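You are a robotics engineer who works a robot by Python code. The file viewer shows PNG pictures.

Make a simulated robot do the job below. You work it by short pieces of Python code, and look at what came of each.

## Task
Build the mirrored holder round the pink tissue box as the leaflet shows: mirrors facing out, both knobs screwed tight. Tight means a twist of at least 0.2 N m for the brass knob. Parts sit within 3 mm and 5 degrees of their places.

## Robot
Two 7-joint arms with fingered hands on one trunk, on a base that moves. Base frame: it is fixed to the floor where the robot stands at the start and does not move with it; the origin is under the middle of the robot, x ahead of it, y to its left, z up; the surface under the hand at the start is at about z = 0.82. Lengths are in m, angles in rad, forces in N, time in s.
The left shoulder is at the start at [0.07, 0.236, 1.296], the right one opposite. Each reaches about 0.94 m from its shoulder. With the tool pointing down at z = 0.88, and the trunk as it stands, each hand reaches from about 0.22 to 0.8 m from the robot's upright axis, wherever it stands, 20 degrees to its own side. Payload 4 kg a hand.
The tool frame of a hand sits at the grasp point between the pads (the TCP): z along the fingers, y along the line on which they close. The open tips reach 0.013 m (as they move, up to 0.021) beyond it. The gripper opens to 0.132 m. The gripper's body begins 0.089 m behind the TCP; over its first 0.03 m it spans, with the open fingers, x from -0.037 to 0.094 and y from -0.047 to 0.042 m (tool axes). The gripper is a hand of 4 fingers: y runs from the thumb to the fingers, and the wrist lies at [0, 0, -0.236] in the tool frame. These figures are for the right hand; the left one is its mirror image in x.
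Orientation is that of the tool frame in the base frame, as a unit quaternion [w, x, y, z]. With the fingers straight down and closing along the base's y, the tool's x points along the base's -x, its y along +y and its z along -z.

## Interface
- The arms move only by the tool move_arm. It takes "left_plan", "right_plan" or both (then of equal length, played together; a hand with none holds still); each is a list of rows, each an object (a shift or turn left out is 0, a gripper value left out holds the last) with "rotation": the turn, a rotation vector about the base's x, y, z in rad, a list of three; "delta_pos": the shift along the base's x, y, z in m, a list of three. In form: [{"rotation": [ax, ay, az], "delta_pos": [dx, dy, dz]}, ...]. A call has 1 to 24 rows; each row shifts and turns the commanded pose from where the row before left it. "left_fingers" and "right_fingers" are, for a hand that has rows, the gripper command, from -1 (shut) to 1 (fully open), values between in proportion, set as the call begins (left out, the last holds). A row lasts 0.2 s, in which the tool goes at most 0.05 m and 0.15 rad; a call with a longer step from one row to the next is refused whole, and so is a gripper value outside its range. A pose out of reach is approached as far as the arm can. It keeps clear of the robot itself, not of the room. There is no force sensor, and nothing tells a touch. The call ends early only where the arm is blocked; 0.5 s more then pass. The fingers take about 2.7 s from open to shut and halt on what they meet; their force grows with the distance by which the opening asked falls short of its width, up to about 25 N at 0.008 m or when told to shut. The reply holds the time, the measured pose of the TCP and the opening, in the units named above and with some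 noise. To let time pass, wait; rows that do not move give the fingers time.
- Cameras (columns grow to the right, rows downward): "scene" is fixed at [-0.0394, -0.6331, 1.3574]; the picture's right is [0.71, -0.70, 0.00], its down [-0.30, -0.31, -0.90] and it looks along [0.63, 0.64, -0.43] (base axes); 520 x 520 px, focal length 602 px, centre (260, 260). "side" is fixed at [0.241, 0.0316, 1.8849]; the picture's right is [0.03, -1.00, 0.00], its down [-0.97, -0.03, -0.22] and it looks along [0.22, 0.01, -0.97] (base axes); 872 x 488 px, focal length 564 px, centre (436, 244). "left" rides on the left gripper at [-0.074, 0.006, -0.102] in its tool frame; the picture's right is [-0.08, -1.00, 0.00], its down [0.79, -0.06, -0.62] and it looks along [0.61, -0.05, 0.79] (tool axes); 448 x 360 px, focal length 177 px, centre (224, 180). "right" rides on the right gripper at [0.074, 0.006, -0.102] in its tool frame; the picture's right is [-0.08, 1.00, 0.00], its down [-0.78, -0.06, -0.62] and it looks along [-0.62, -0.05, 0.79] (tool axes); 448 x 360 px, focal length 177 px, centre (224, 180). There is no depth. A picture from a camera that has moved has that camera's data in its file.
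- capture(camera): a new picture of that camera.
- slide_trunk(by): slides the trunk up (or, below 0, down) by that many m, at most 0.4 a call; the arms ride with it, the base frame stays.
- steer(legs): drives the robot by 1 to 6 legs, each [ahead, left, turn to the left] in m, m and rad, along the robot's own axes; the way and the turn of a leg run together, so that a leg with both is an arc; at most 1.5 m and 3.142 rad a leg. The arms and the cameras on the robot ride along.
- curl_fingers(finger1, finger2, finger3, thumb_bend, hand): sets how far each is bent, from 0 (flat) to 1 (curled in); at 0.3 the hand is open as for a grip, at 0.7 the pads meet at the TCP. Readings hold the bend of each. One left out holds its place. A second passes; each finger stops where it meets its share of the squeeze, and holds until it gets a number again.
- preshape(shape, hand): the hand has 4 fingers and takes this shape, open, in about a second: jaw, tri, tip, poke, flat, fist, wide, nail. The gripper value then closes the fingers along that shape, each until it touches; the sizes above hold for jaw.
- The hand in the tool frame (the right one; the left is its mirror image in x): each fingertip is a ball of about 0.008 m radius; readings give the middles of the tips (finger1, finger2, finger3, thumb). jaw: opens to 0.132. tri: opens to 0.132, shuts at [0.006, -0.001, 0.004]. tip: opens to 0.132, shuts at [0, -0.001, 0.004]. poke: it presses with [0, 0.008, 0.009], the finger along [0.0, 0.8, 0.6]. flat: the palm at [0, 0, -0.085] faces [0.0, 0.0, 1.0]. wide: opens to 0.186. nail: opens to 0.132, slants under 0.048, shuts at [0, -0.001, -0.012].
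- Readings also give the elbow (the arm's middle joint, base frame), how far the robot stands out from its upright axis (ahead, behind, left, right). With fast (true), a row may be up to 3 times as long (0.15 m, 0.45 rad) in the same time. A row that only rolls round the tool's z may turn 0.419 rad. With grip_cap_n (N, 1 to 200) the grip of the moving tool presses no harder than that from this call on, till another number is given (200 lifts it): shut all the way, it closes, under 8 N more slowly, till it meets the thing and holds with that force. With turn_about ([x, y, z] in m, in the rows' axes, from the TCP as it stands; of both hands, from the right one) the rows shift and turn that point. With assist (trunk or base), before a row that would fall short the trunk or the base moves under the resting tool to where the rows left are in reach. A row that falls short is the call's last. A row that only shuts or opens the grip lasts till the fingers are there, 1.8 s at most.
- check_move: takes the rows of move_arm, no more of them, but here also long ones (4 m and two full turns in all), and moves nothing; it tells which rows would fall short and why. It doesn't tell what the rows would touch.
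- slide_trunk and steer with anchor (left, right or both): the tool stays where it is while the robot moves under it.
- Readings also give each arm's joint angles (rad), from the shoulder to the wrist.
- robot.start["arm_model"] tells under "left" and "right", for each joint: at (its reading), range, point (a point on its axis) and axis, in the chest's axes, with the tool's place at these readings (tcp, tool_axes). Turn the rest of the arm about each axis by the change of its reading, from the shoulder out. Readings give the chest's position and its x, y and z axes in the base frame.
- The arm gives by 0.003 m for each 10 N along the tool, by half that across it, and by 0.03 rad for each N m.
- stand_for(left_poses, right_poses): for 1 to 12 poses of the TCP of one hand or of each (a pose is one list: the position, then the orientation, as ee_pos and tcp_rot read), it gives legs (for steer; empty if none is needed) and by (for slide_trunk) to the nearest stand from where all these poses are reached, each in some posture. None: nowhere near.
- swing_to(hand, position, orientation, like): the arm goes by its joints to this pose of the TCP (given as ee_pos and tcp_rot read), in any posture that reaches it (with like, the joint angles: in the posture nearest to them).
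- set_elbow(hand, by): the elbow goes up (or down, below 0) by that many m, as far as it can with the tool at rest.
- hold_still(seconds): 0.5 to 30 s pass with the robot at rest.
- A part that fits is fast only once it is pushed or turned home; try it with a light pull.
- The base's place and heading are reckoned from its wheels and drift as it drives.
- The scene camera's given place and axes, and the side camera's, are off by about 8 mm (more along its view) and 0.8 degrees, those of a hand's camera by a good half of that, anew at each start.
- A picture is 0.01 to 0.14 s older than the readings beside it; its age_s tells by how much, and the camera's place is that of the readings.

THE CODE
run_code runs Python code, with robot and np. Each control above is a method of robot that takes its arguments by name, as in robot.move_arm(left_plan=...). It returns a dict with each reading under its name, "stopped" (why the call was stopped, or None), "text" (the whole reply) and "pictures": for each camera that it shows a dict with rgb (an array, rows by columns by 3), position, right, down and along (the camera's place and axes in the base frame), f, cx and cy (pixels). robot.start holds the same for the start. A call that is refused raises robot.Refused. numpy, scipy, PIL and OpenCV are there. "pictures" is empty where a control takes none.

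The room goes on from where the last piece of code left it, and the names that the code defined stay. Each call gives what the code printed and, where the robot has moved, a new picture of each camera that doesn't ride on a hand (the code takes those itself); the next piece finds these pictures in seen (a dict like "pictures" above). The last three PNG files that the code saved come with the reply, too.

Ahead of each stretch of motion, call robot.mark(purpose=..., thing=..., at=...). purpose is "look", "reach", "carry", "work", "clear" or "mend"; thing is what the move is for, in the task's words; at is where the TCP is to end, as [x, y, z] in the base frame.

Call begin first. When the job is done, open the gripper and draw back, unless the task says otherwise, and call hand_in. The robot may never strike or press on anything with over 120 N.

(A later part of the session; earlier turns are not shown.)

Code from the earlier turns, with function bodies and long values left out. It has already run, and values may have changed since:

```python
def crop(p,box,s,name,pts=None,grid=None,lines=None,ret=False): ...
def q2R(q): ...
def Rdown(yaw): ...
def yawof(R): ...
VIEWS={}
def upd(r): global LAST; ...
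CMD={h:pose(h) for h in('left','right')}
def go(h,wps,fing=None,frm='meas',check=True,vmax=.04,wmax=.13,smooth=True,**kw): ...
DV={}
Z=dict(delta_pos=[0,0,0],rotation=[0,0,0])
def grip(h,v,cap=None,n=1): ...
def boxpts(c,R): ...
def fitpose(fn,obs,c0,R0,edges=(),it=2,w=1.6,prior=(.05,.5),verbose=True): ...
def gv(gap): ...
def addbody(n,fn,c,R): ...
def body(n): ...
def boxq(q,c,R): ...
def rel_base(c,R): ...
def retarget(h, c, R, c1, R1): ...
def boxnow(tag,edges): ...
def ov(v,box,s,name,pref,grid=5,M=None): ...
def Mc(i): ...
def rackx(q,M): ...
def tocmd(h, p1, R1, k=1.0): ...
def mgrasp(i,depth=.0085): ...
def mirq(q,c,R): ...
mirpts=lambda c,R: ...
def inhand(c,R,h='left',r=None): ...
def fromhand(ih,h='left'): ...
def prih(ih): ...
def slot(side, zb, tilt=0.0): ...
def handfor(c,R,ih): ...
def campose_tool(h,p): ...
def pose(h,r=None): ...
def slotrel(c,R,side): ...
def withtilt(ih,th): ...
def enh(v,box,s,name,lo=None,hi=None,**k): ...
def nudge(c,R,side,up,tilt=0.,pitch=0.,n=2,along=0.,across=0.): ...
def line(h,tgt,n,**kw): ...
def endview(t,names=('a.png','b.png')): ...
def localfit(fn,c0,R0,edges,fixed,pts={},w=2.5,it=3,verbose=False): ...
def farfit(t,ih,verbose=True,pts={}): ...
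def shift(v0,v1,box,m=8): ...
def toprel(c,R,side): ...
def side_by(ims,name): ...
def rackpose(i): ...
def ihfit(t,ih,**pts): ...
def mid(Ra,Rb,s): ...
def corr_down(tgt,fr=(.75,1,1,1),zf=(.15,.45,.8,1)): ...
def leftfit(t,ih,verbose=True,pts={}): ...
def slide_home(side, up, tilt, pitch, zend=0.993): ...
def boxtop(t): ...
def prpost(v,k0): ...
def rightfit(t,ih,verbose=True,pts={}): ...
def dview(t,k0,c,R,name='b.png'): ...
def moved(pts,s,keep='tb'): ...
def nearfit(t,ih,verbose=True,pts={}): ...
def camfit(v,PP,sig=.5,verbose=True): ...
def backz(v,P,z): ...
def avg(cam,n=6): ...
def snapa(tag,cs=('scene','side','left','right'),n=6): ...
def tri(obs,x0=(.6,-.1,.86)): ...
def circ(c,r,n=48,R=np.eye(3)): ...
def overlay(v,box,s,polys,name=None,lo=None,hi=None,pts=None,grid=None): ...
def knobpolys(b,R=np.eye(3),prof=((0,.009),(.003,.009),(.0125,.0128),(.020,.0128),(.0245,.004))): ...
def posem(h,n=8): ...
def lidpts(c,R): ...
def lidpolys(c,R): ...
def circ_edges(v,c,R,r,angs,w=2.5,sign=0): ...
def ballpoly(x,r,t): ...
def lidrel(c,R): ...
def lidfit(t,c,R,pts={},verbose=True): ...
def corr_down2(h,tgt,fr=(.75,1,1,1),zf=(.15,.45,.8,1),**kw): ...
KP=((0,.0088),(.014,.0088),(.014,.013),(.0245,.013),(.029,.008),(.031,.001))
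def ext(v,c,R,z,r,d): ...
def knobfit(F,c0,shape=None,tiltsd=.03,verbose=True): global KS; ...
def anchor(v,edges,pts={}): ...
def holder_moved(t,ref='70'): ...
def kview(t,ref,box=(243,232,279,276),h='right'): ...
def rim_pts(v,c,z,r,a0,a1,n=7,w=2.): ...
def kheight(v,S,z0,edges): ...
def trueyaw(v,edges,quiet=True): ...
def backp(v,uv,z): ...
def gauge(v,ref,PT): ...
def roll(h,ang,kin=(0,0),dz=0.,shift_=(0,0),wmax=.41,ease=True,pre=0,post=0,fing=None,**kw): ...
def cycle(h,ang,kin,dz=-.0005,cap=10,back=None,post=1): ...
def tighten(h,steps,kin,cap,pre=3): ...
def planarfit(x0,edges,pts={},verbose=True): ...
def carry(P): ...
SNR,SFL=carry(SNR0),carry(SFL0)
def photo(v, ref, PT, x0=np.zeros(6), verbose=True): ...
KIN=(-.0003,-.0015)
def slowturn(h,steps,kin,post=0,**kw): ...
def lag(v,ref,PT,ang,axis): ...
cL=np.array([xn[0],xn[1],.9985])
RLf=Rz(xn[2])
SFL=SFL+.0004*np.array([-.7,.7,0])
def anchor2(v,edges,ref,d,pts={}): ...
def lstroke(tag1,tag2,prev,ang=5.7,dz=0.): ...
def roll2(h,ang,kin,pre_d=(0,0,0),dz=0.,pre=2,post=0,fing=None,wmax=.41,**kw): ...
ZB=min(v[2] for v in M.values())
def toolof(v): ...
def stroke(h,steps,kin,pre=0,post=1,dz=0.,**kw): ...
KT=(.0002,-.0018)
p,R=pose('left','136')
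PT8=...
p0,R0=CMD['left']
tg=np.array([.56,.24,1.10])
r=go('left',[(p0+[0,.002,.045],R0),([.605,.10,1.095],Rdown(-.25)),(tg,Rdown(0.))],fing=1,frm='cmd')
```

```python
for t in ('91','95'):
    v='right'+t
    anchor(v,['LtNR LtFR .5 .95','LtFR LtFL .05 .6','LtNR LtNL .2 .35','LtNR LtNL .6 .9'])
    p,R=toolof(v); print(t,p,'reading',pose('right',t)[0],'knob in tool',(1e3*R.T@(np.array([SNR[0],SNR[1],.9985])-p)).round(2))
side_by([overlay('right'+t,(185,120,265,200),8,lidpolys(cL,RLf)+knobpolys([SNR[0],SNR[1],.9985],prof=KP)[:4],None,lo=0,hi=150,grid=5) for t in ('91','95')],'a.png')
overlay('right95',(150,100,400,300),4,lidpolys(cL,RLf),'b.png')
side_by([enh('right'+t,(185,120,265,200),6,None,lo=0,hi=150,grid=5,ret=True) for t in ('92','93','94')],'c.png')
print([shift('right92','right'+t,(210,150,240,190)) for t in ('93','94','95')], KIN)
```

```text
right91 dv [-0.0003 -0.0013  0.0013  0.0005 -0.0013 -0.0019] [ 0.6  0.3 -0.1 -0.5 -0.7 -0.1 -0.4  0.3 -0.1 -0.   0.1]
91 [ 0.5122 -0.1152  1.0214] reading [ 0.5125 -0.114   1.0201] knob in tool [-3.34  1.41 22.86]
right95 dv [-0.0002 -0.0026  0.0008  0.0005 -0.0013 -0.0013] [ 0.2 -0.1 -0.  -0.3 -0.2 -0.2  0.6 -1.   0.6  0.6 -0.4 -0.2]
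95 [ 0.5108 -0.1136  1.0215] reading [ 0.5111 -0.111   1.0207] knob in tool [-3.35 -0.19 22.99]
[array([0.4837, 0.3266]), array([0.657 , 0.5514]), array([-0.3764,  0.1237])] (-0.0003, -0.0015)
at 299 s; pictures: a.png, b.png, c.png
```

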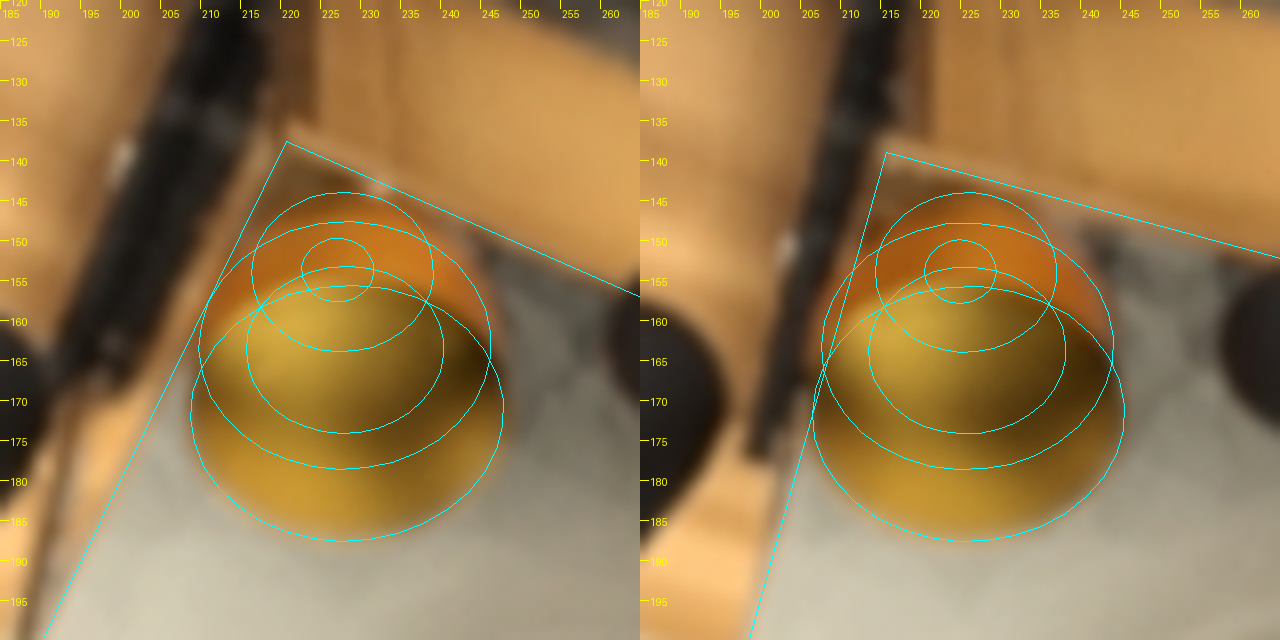

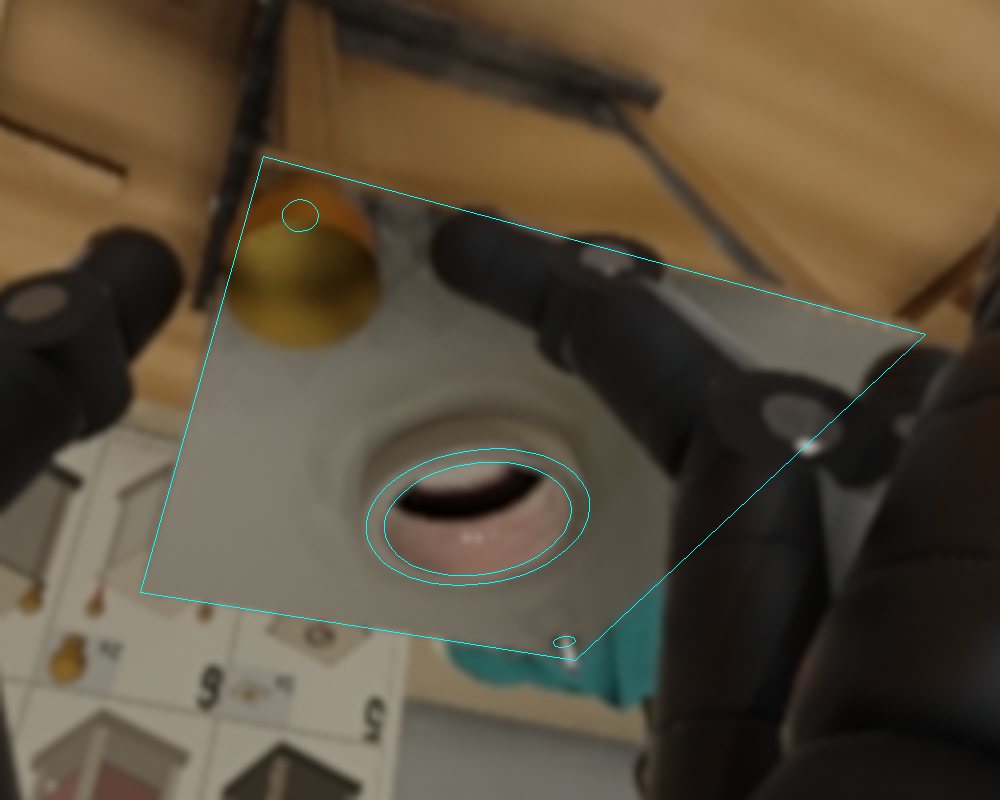

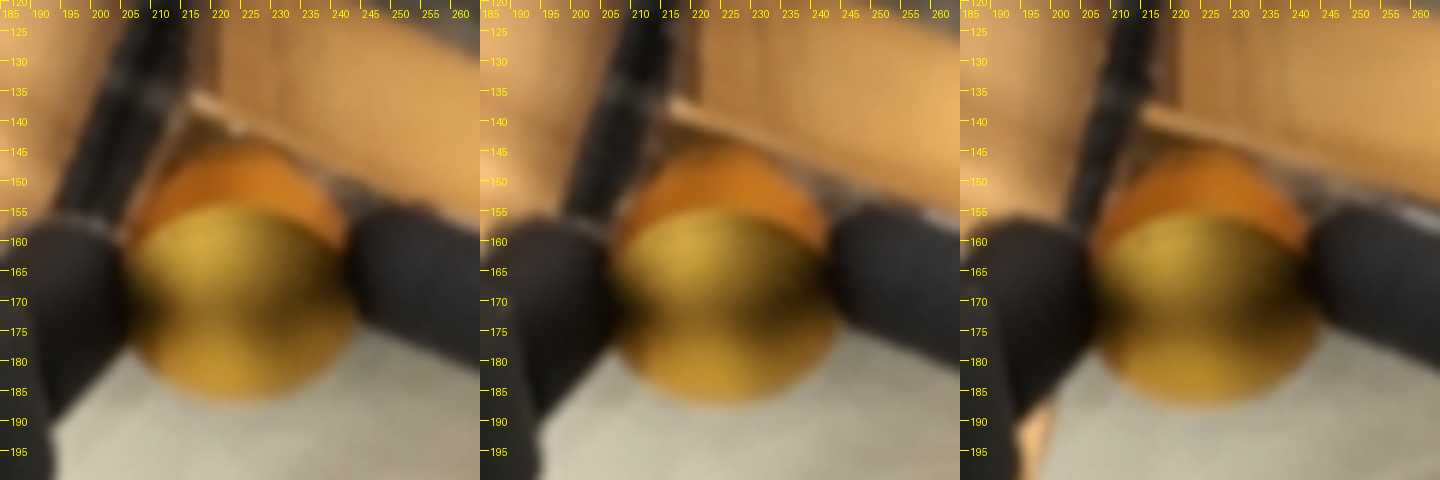

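```python
R1=Rdown(.7); tg=np.array([.5115,-.1122,1.0315])
robot.mark(purpose='reach',thing='first brass knob',at=[.5115,-.1122,1.0205])
r=go('right',[([.505,-.16,1.08],Rdown(.66)),([.5115,-.1135,1.062],R1),(tg,R1)],fing=gv(.044),frm='cmd',vmax=.03)
snapa('138',('scene','side','right')); holder_moved('138','96')
print(r['right_fingertips'])
anchor('right138',['LtNR LtFR .5 .95','LtFR LtFL .05 .6','LtNR LtNL .2 .35','LtNR LtNL .6 .9'])
p,R=toolof('right138'); kk=R.T@(np.array([SNR[0],SNR[1],.9985])-p); print(p,'knob in tool',(1e3*kk).round(2))
overlay('right138',(185,110,265,190),11,lidpolys(cL,RLf)+knobpolys([SNR[0],SNR[1],.9985],prof=KP)[:4],'a.png',lo=0,hi=150,grid=5)
overlay('right138',(150,100,400,300),4,lidpolys(cL,RLf),'b.png')
```

```text
10 rows; err mm [ 0.0948  0.3446 -0.2035] mrad [-8.7256 -1.1685  2.3658]
right [ 0.5116 -0.1119  1.0313] yaw 0.7024 z [ 0.0012 -0.0087 -1.    ] gap 0.044 q [2.068, 0.396, -2.087, 1.845, -1.159, 0.351, 0.698] t 302.2 stopped None
holder px: scene base near [-0.27  1.35] left [-0.07  0.06] right [-0.04  0.03] side base NL [-0.    0.09]
[[0.0227, 0.1005, -0.0107], [0.0004, 0.0304, 0.0053], [-0.0235, 0.103, -0.0133], [-0.0003, -0.032, 0.0038]]
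right138 dv [-0.0013 -0.0011  0.0002 -0.0002 -0.0006 -0.0007] [ 0.6  0.1 -0.3 -0.2 -0.3 -0.2 -0.   0.2 -0.1  0.2]
[ 0.5103 -0.1129  1.0315] knob in tool [-3.35 -1.3  32.97]
at 302 s; pictures: scene, side, a.png, b.png
```

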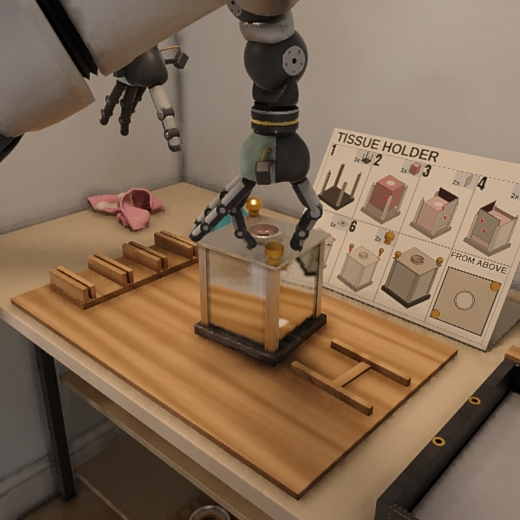

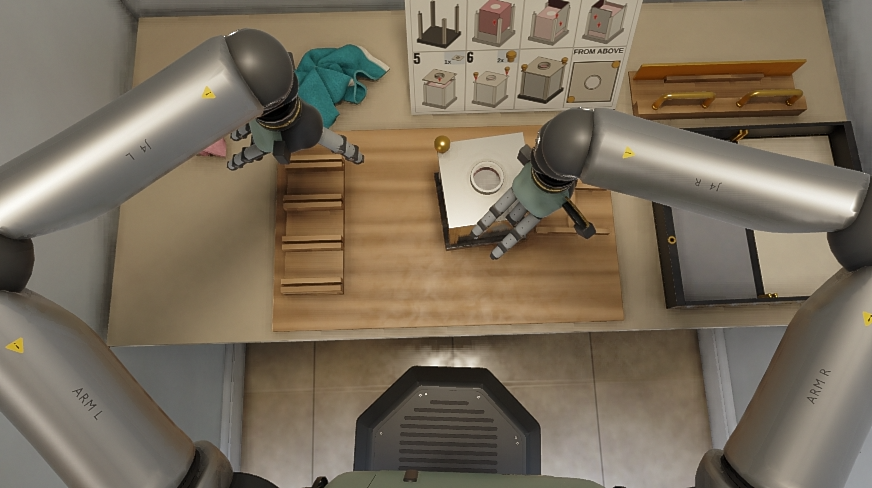

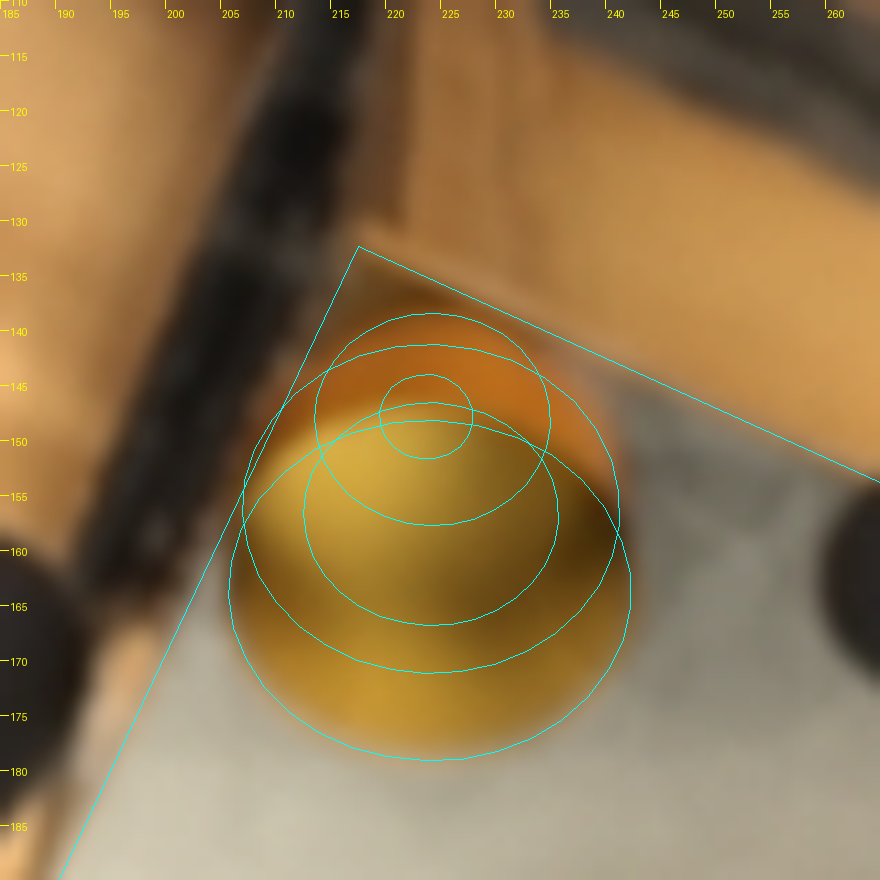

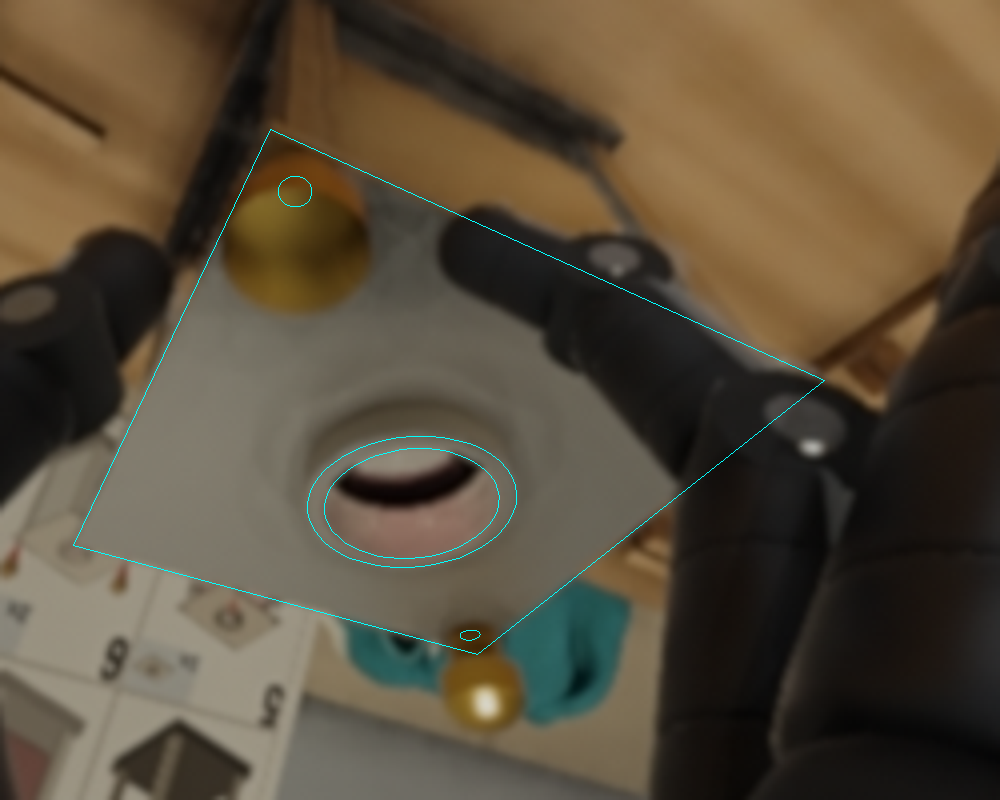

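```python
p0,R0=CMD['right']
corr_down2('right',(p0+[0,0,-.0095],R0),fr=(1,1,1),zf=(.6,1,1))
snapa('139',('scene','side','right'))
print('vs 95',shift('right95','right139',(210,150,240,190)))
s=shift('right95','right139',(210,150,240,190))
if abs(s[1])<2 and abs(s[0])<2.5:
    robot.mark(purpose='work',thing='first brass knob',at=CMD['right'][0].tolist())
    r=upd(robot.move_arm(right_plan=[Z]*3,right_fingers=gv(.0145),grip_cap_n=28)); print(r['clock'],r['right_finger_gap'],r['right_fingertips'])
    snapa('140',('scene','side','right')); holder_moved('140','96'); p,R=pose('right','140'); print('reading',1e3*(yawof(R)-.7),1e3*(yawof(q2R(r['right_tcp_rot']))-.7),r['right_joint angles'])
    print('vs 92',shift('right92','right140',(210,150,240,190)))
    side_by([enh('right'+t,(185,120,265,200),6,None,lo=0,hi=150,grid=5,ret=True) for t in ('92','139','140')],'c.png')
    crop(VIEWS['scene140'][1],(250,225,298,273),16,'a.png',grid=2)
    crop(VIEWS['right140'][1],(0,0,448,360),2.2,'b.png',grid=20)
```

```text
move mm [ 0.   0.  -9.5] mrad [0. 0. 0.]
right [ 0.512  -0.1107  1.0214] yaw 0.702 z [ 0.0028 -0.0077 -1.    ] gap 0.044 q [2.049, 0.394, -2.094, 1.84, -1.15, 0.332, 0.698] t 303.1 stopped None
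vs 95 [-0.7447 -1.2649]
305.2 0.0243 [[0.0234, 0.0861, 0.0003], [0.0001, 0.0173, 0.004], [-0.0233, 0.0817, 0.0022], [0.0002, -0.0211, 0.0026]]
holder px: scene base near [-0.37  0.8 ] left [-0.09  0.07] right [-0.03  0.01] side base NL [0.02 0.08]
reading 1.874901452257105 4.226667468925083 [2.047, 0.396, -2.094, 1.841, -1.148, 0.332, 0.698]
vs 92 [0.5423 0.0039]
at 305 s; pictures: scene, side, c.png, a.png, b.png
```

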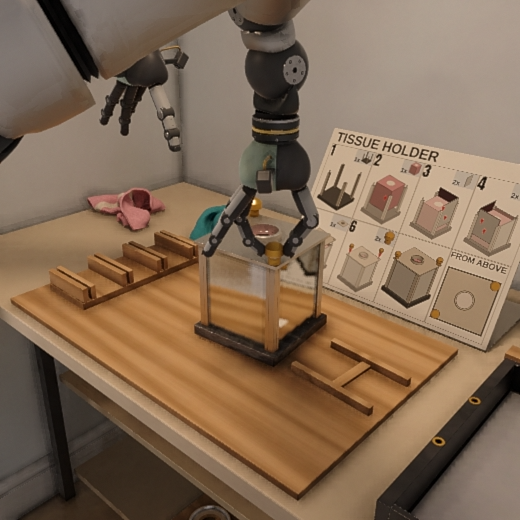

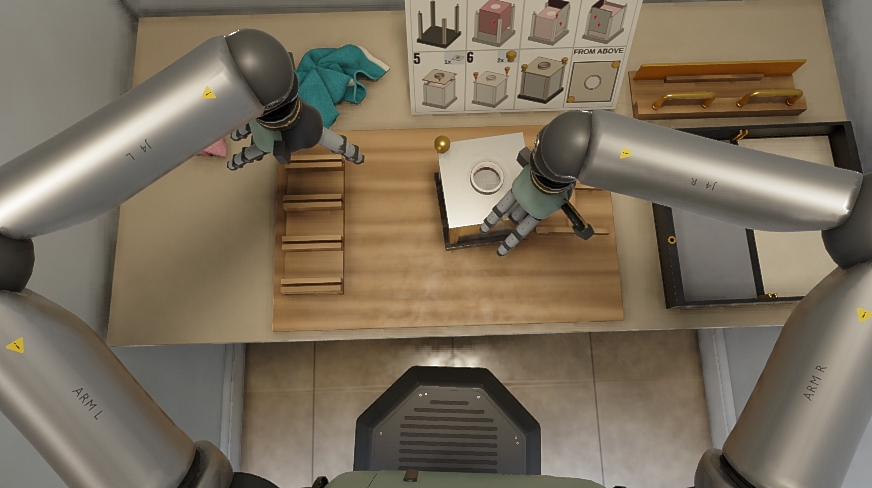

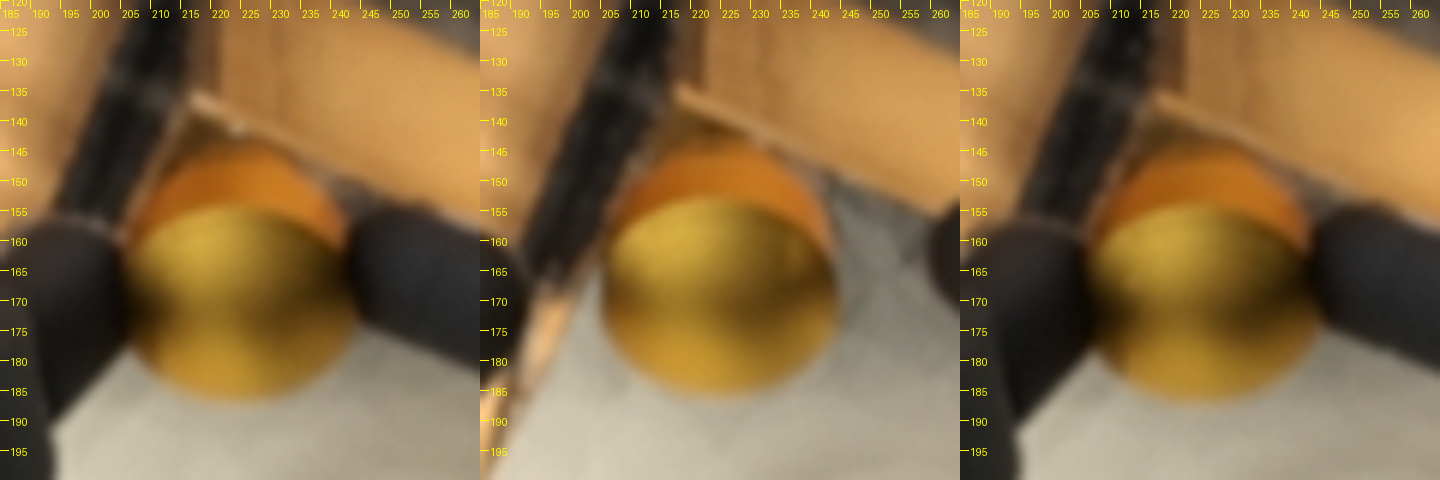

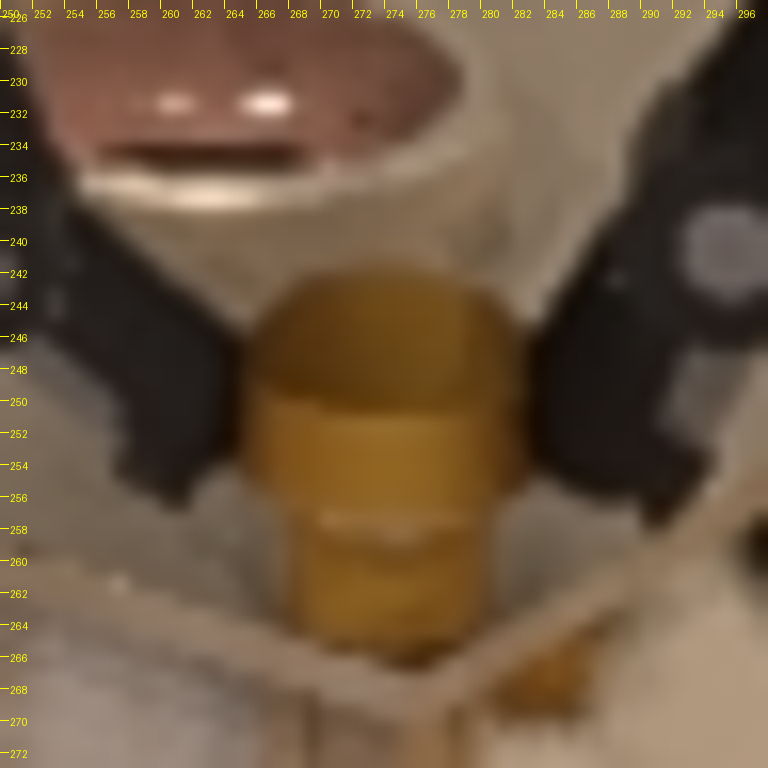

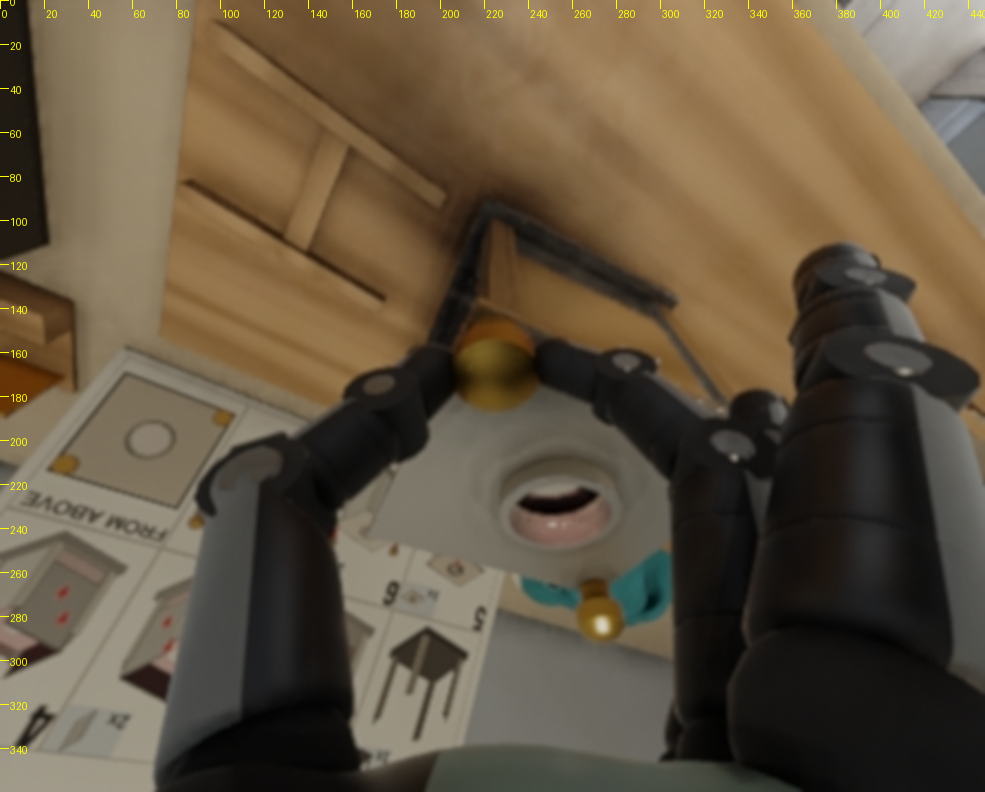

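```python
r=stroke('right',[.045,.05,.03,.015],KIN,post=2)
snapa('141',('scene','side','right')); holder_moved('141','96')
print('knob in hand',shift('right140','right141',(210,150,240,190)),r['right_joint angles'])
PR=[((80,5,205,140),ZB+.01),((10,165,85,255),'leaf'),((215,88,310,140),.85),((222,205,285,250),1.005),((165,262,215,330),'leaf')]
x=lag('right141','right140',PR,-.14,SNR[:2])
side_by([enh('right'+t,(185,120,265,200),8,None,lo=0,hi=150,grid=5,ret=True) for t in ('140','141')],'c.png')
crop(VIEWS['right141'][1],(0,0,448,360),2.2,'b.png',grid=20)
```

```text
t 306.5 yaw 0.56 gap 0.0244 q7 0.827 err mm [-0.5  0.5 -1. ] mrad [-3.   2.5  4.5] by rot 5.7 [[0.0234, 0.0861, 0.0003], [0.0001, 0.0173, 0.004], [-0.023, 0.0821, 0.0026], [0.0002, -0.0211, 0.0026]] None
holder px: scene base near [-0.22  1.24] left [-0.1   0.05] right [-0.04  0.01] side base NL [-0.02  0.08]
knob in hand [-0.4467 -0.5962] [2.033, 0.405, -2.072, 1.838, -1.168, 0.326, 0.827]
right141 lag mrad 2.5 tilt [5.4 2.4] axis shift mm [-0.04 -0.08  0.12]
at 307 s; pictures: scene, side, c.png, b.png
```

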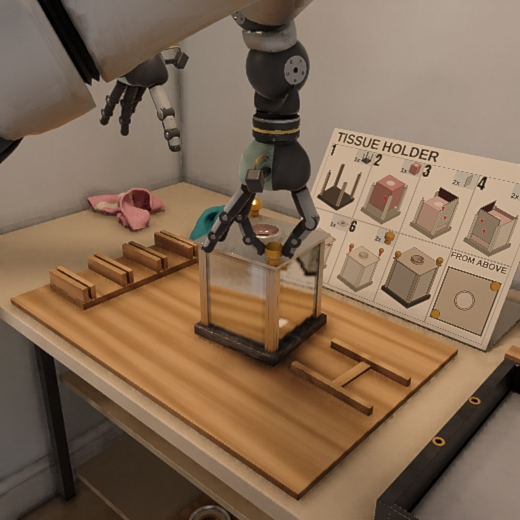

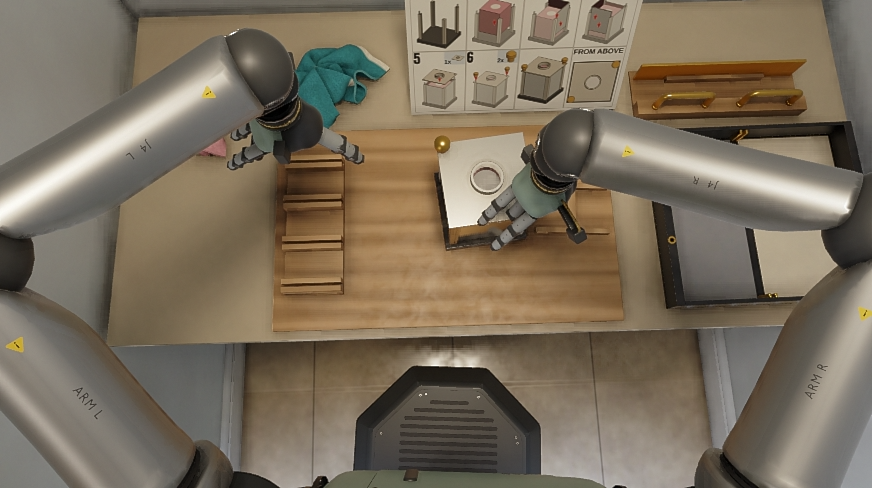

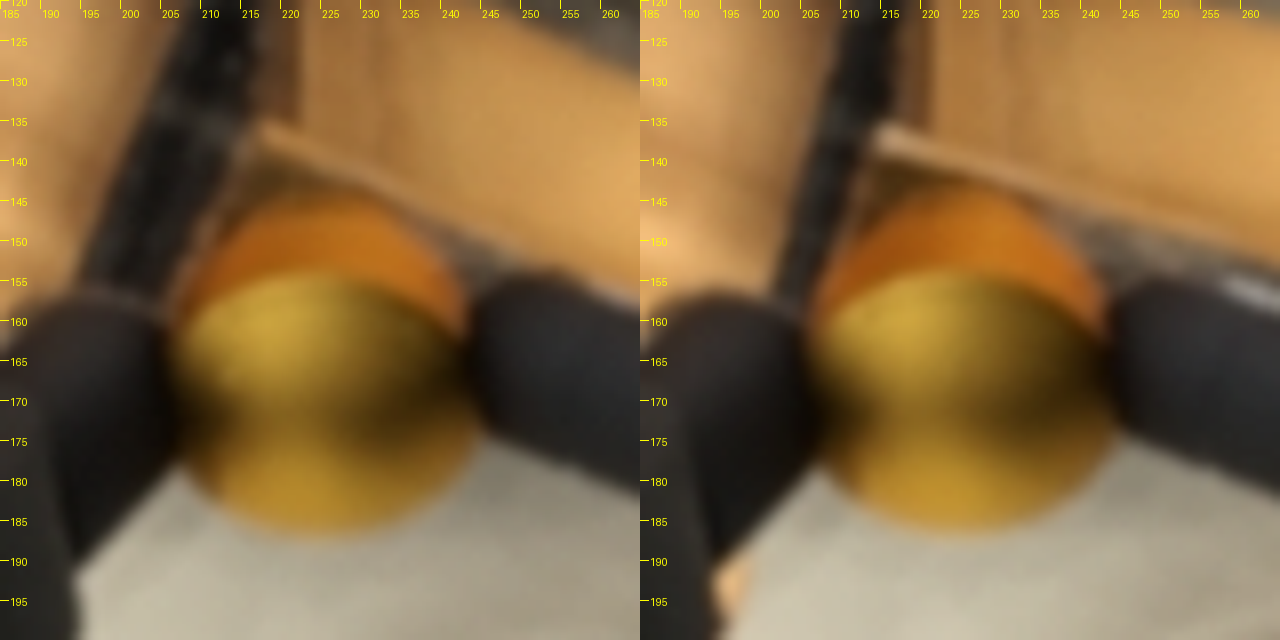

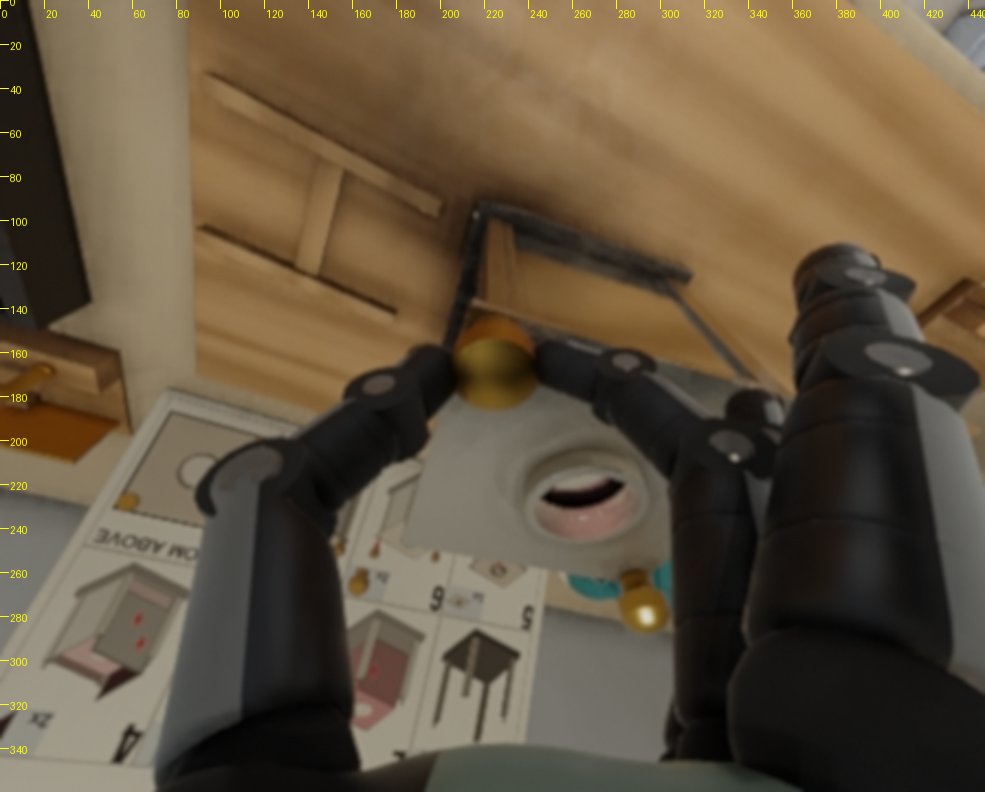

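```python
PR=[((85,30,205,150),ZB+.01),((2,150,60,215),.85),((215,88,315,135),.85),((232,203,295,250),1.005),((160,255,245,335),'leaf'),((30,235,80,330),'leaf')]
for ref in ('right95','right94'):
    x=lag('right141',ref,PR,.02,SNR[:2])
x=photo('right95','right94',PR)
x=lag('right93','right92',[((80,5,205,140),ZB+.01),((10,165,85,255),'leaf'),((215,88,310,140),.85),((222,205,285,250),1.005),((165,262,215,330),'leaf')],-.08,SNR[:2])
x=lag('right94','right92',[((80,5,205,140),ZB+.01),((10,165,85,255),'leaf'),((215,88,310,140),.85),((222,205,285,250),1.005),((165,262,215,330),'leaf')],-.16,SNR[:2])
x=lag('right140','right92',[((80,5,205,140),ZB+.01),((10,165,85,255),'leaf'),((215,88,310,140),.85),((222,205,285,250),1.005),((165,262,215,330),'leaf')],0.,SNR[:2])
x=lag('right140','right139',[((80,5,205,140),ZB+.01),((10,165,75,255),'leaf'),((215,88,310,140),.85),((222,205,285,250),1.005),((165,262,215,330),'leaf')],0.,SNR[:2])
print(yawof(CMD['right'][1]))
```

```text
right141 lag mrad 2.7 tilt [-3.1  0.5] axis shift mm [ 0.78  0.66 -0.63]
right141 lag mrad -6.2 tilt [-2.9  1.3] axis shift mm [ 0.97  0.76 -0.29]
right95 vs right94 cam shift mm [0.04 0.69 0.37] turn mrad [ 0.1  1.  -8.7] rms 0.233
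right93 lag mrad 8.3 tilt [-2.5 -0.4] axis shift mm [-0.12 -0.56 -0.16]
right94 lag mrad 11.0 tilt [ 2.  -1.6] axis shift mm [-0.45 -1.09 -0.09]
right140 lag mrad 2.2 tilt [-7.1 -3.3] axis shift mm [ 0.45 -0.03 -0.56]
right140 lag mrad -0.2 tilt [1.2 1.4] axis shift mm [-0.22 -0.5  -0.54]
0.5599999999999999
at 307 s; pictures: none, as the robot has not moved
```

```python
r=stroke('right',[.05,.055,.03,.015],KIN,post=2)
snapa('142',('scene','side','right')); holder_moved('142','96')
print('knob in hand',shift('right140','right142',(210,150,240,190)),r['right_joint angles'])
PR=[((85,30,205,150),ZB+.01),((2,150,55,205),.85),((215,88,315,135),.85),((232,203,280,250),1.005),((160,255,245,335),'leaf'),((20,235,60,300),'leaf')]
x=lag('right142','right141',PR,-.15,SNR[:2])
side_by([enh('right'+t,(185,120,265,200),8,None,lo=0,hi=150,grid=5,ret=True) for t in ('141','142')],'c.png')
crop(VIEWS['right142'][1],(0,0,448,360),2.2,'b.png',grid=20)
```

```text
t 307.8 yaw 0.41 gap 0.0244 q7 0.965 err mm [ 1.2  0.7 -0.9] mrad [-2.5  3.1 10.2] by rot 9.1 [[0.0234, 0.0861, 0.0003], [0.0001, 0.0173, 0.004], [-0.023, 0.0821, 0.0026], [0.0002, -0.0211, 0.0026]] None
holder px: scene base near [-0.32  0.64] left [-0.09  0.04] right [-0.05  0.02] side base NL [-0.03  0.08]
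knob in hand [-0.5793 -1.3406] [2.018, 0.41, -2.051, 1.833, -1.189, 0.318, 0.965]
right142 lag mrad 6.1 tilt [-0.6 -1.6] axis shift mm [ 0.21 -0.2   0.14]
at 308 s; pictures: scene, side, c.png, b.png
```

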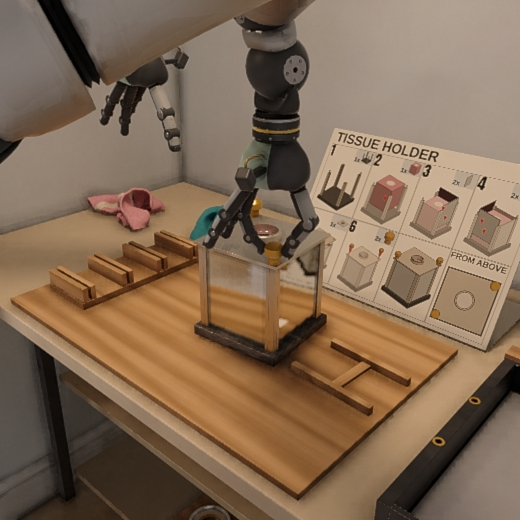

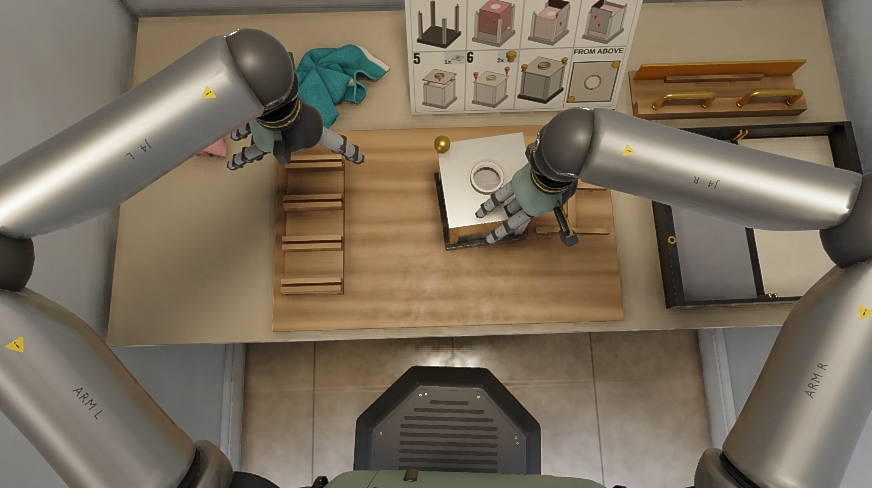

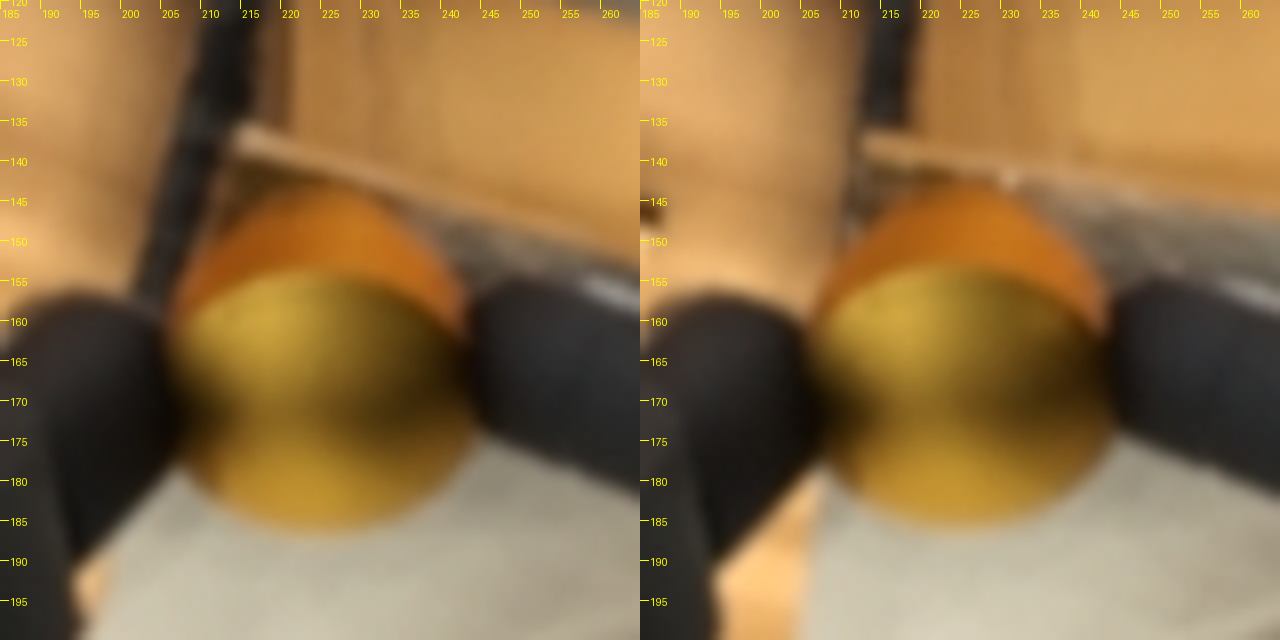

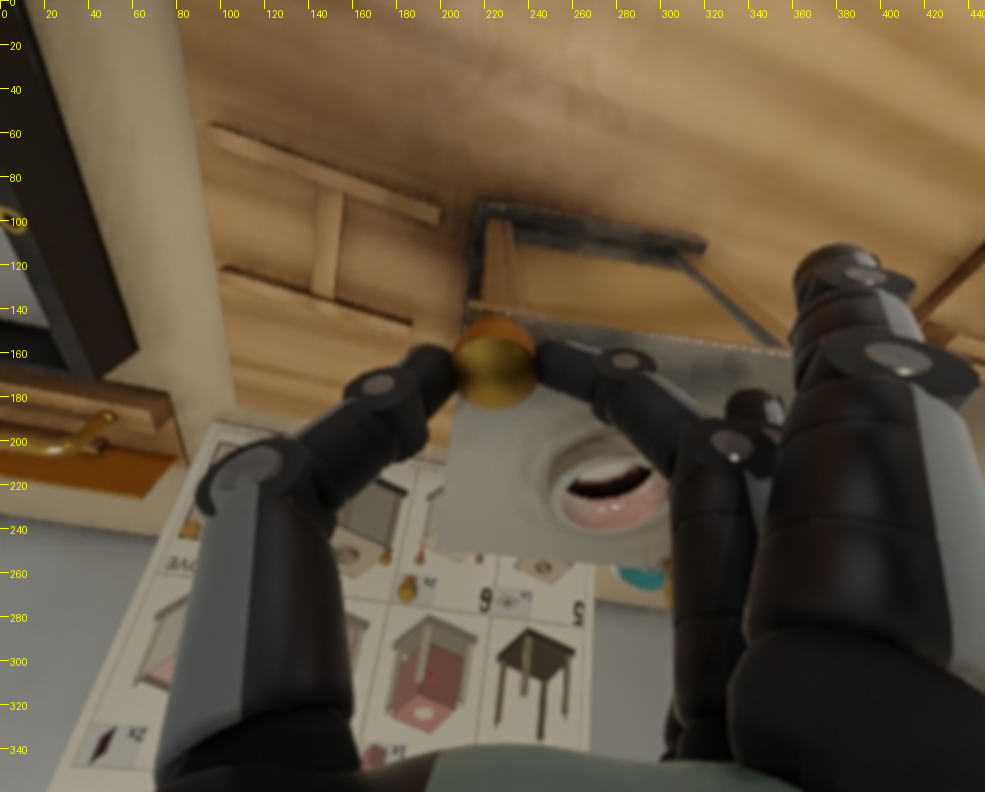

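```python
r=stroke('right',[.04,.035,.015],KIN,post=2)
snapa('143',('scene','side','right')); holder_moved('143','96')
print('knob in hand',shift('right140','right143',(210,150,240,190)),r['right_joint angles'])
PR=[((90,45,205,150),ZB+.01),((2,60,60,170),.86),((215,88,325,130),.85),((245,203,290,245),1.005),((165,255,265,335),'leaf'),((2,175,70,225),.85)]
x=lag('right143','right142',PR,-.09,SNR[:2])
side_by([enh('right'+t,(185,120,265,200),8,None,lo=0,hi=150,grid=5,ret=True) for t in ('142','143')],'c.png')
crop(VIEWS['right143'][1],(0,0,448,360),2.2,'b.png',grid=20)
```

```text
t 308.9 yaw 0.32 gap 0.0244 q7 1.065 err mm [-0.5  0.8 -0.5] mrad [-8.7  1.3  4. ] by rot 5.4 [[0.0234, 0.0861, 0.0003], [0.0001, 0.0173, 0.004], [-0.023, 0.0821, 0.0026], [0.0002, -0.0211, 0.0026]] None
holder px: scene base near [-0.33  0.68] left [-0.09  0.05] right [-0.05  0.02] side base NL [-0.05  0.08]
knob in hand [ 0.3769 -0.3942] [2.023, 0.408, -2.054, 1.836, -1.187, 0.319, 1.065]
right143 lag mrad -5.1 tilt [-4.6 -0.6] axis shift mm [-1.23 -0.52  0.28]
at 309 s; pictures: scene, side, c.png, b.png
```

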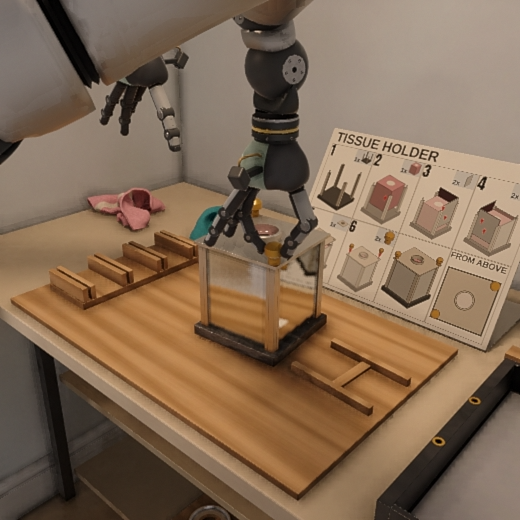

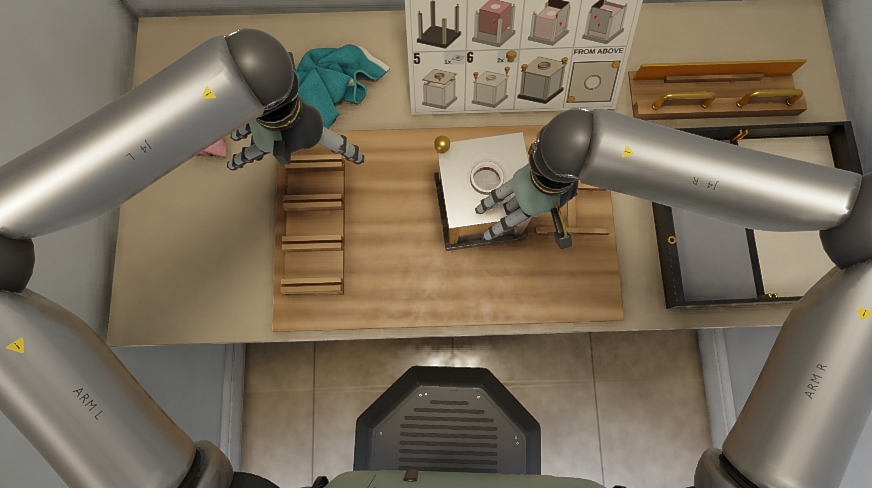

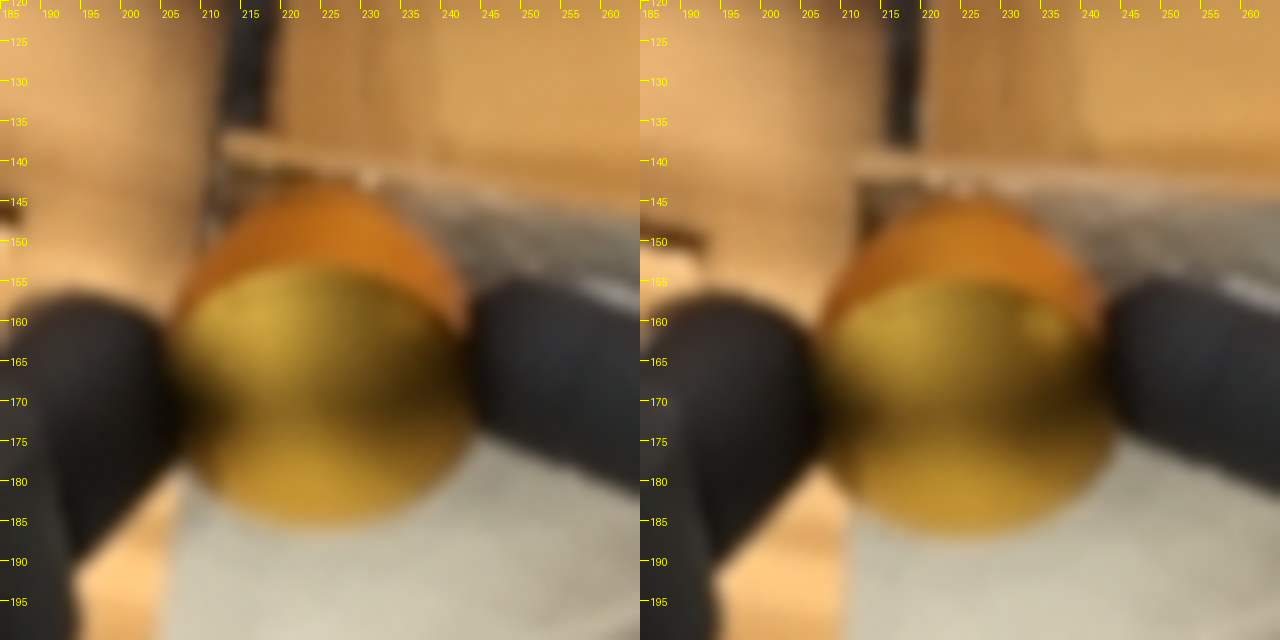

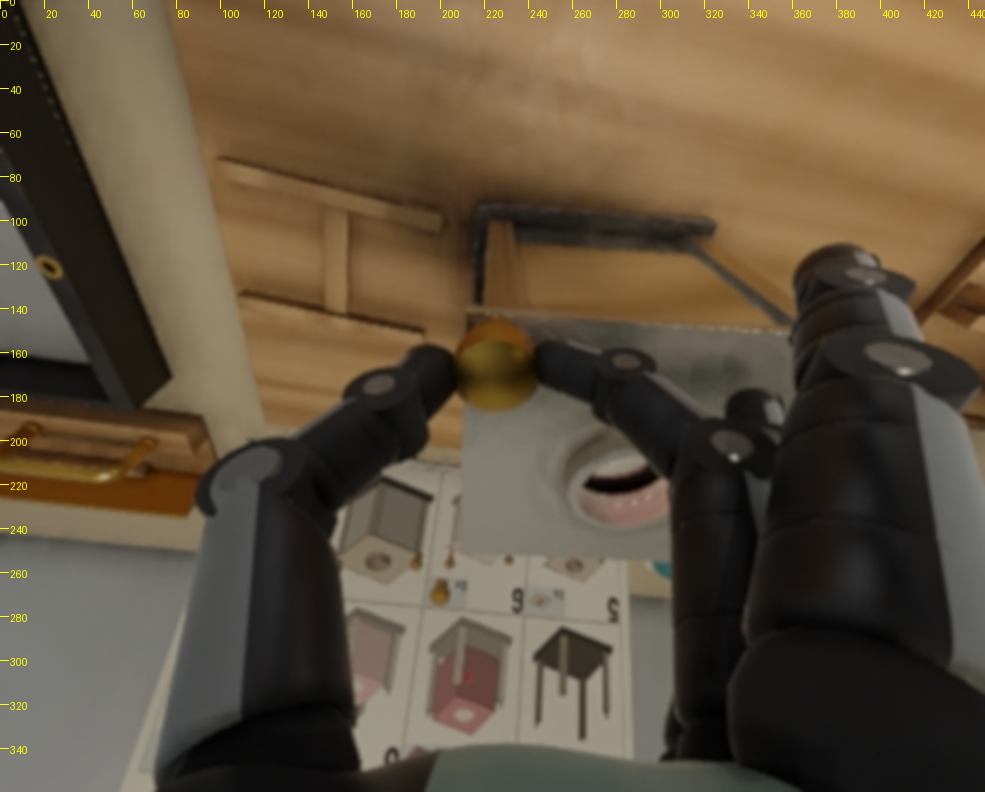

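```python
r=upd(robot.move_arm(right_plan=[Z,Z],right_fingers=gv(.036))); print(r['clock'],r['right_finger_gap'],r['right_joint angles'])
snapa('144',('scene','side','right')); holder_moved('144','96')
p,R=pose('right','144'); print('reading',1e3*(yawof(R)-.32),1e3*(yawof(q2R(r['right_tcp_rot']))-.32))
PR=[((90,60,205,150),ZB+.01),((2,60,85,185),.86),((215,88,330,130),.85),((250,210,290,245),1.005),((165,255,280,335),'leaf'),((2,180,80,240),.85)]
x=photo('right144','right143',PR)
for k in range(len(PR)): photo('right144','right143',PR[:k]+PR[k+1:])
x=lag('right144','right142',[((90,45,205,150),ZB+.01),((2,60,60,170),.86),((215,88,325,130),.85),((245,203,290,245),1.005),((165,255,265,335),'leaf'),((2,175,70,225),.85)],-.09,SNR[:2])
side_by([enh('right'+t,(185,120,265,200),8,None,lo=0,hi=150,grid=5,ret=True) for t in ('143','144')],'c.png')
```

```text
311.2 0.0342 [2.023, 0.407, -2.056, 1.833, -1.189, 0.319, 1.066]
holder px: scene base near [-0.32  0.69] left [-0.09  0.05] right [-0.04  0.02] side base NL [-0.07  0.08]
reading -1.3451650305301155 -0.538975937603936
right144 vs right143 cam shift mm [0.26 0.59 0.51] turn mrad [-1.2 -1.6 -5.3] rms 0.062
right144 vs right143 cam shift mm [0.28 0.61 0.49] turn mrad [-1.2 -1.6 -5.3] rms 0.065
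right144 vs right143 cam shift mm [0.24 0.6  0.45] turn mrad [-1.1 -1.7 -5.3] rms 0.07
right144 vs right143 cam shift mm [0.25 0.51 0.52] turn mrad [-1.1 -1.6 -5.1] rms 0.052
right144 vs right143 cam shift mm [0.34 0.58 0.62] turn mrad [-1.1 -1.3 -5.2] rms 0.062
right144 vs right143 cam shift mm [0.46 0.8  0.5 ] turn mrad [-1.9 -0.9 -5.2] rms 0.066
right144 vs right143 cam shift mm [0.22 0.72 0.46] turn mrad [-1.5 -1.8 -5.5] rms 0.057
right144 lag mrad -10.1 tilt [-5.5 -2.3] axis shift mm [-0.71 -0.49  0.84]
at 311 s; pictures: scene, side, c.png
```

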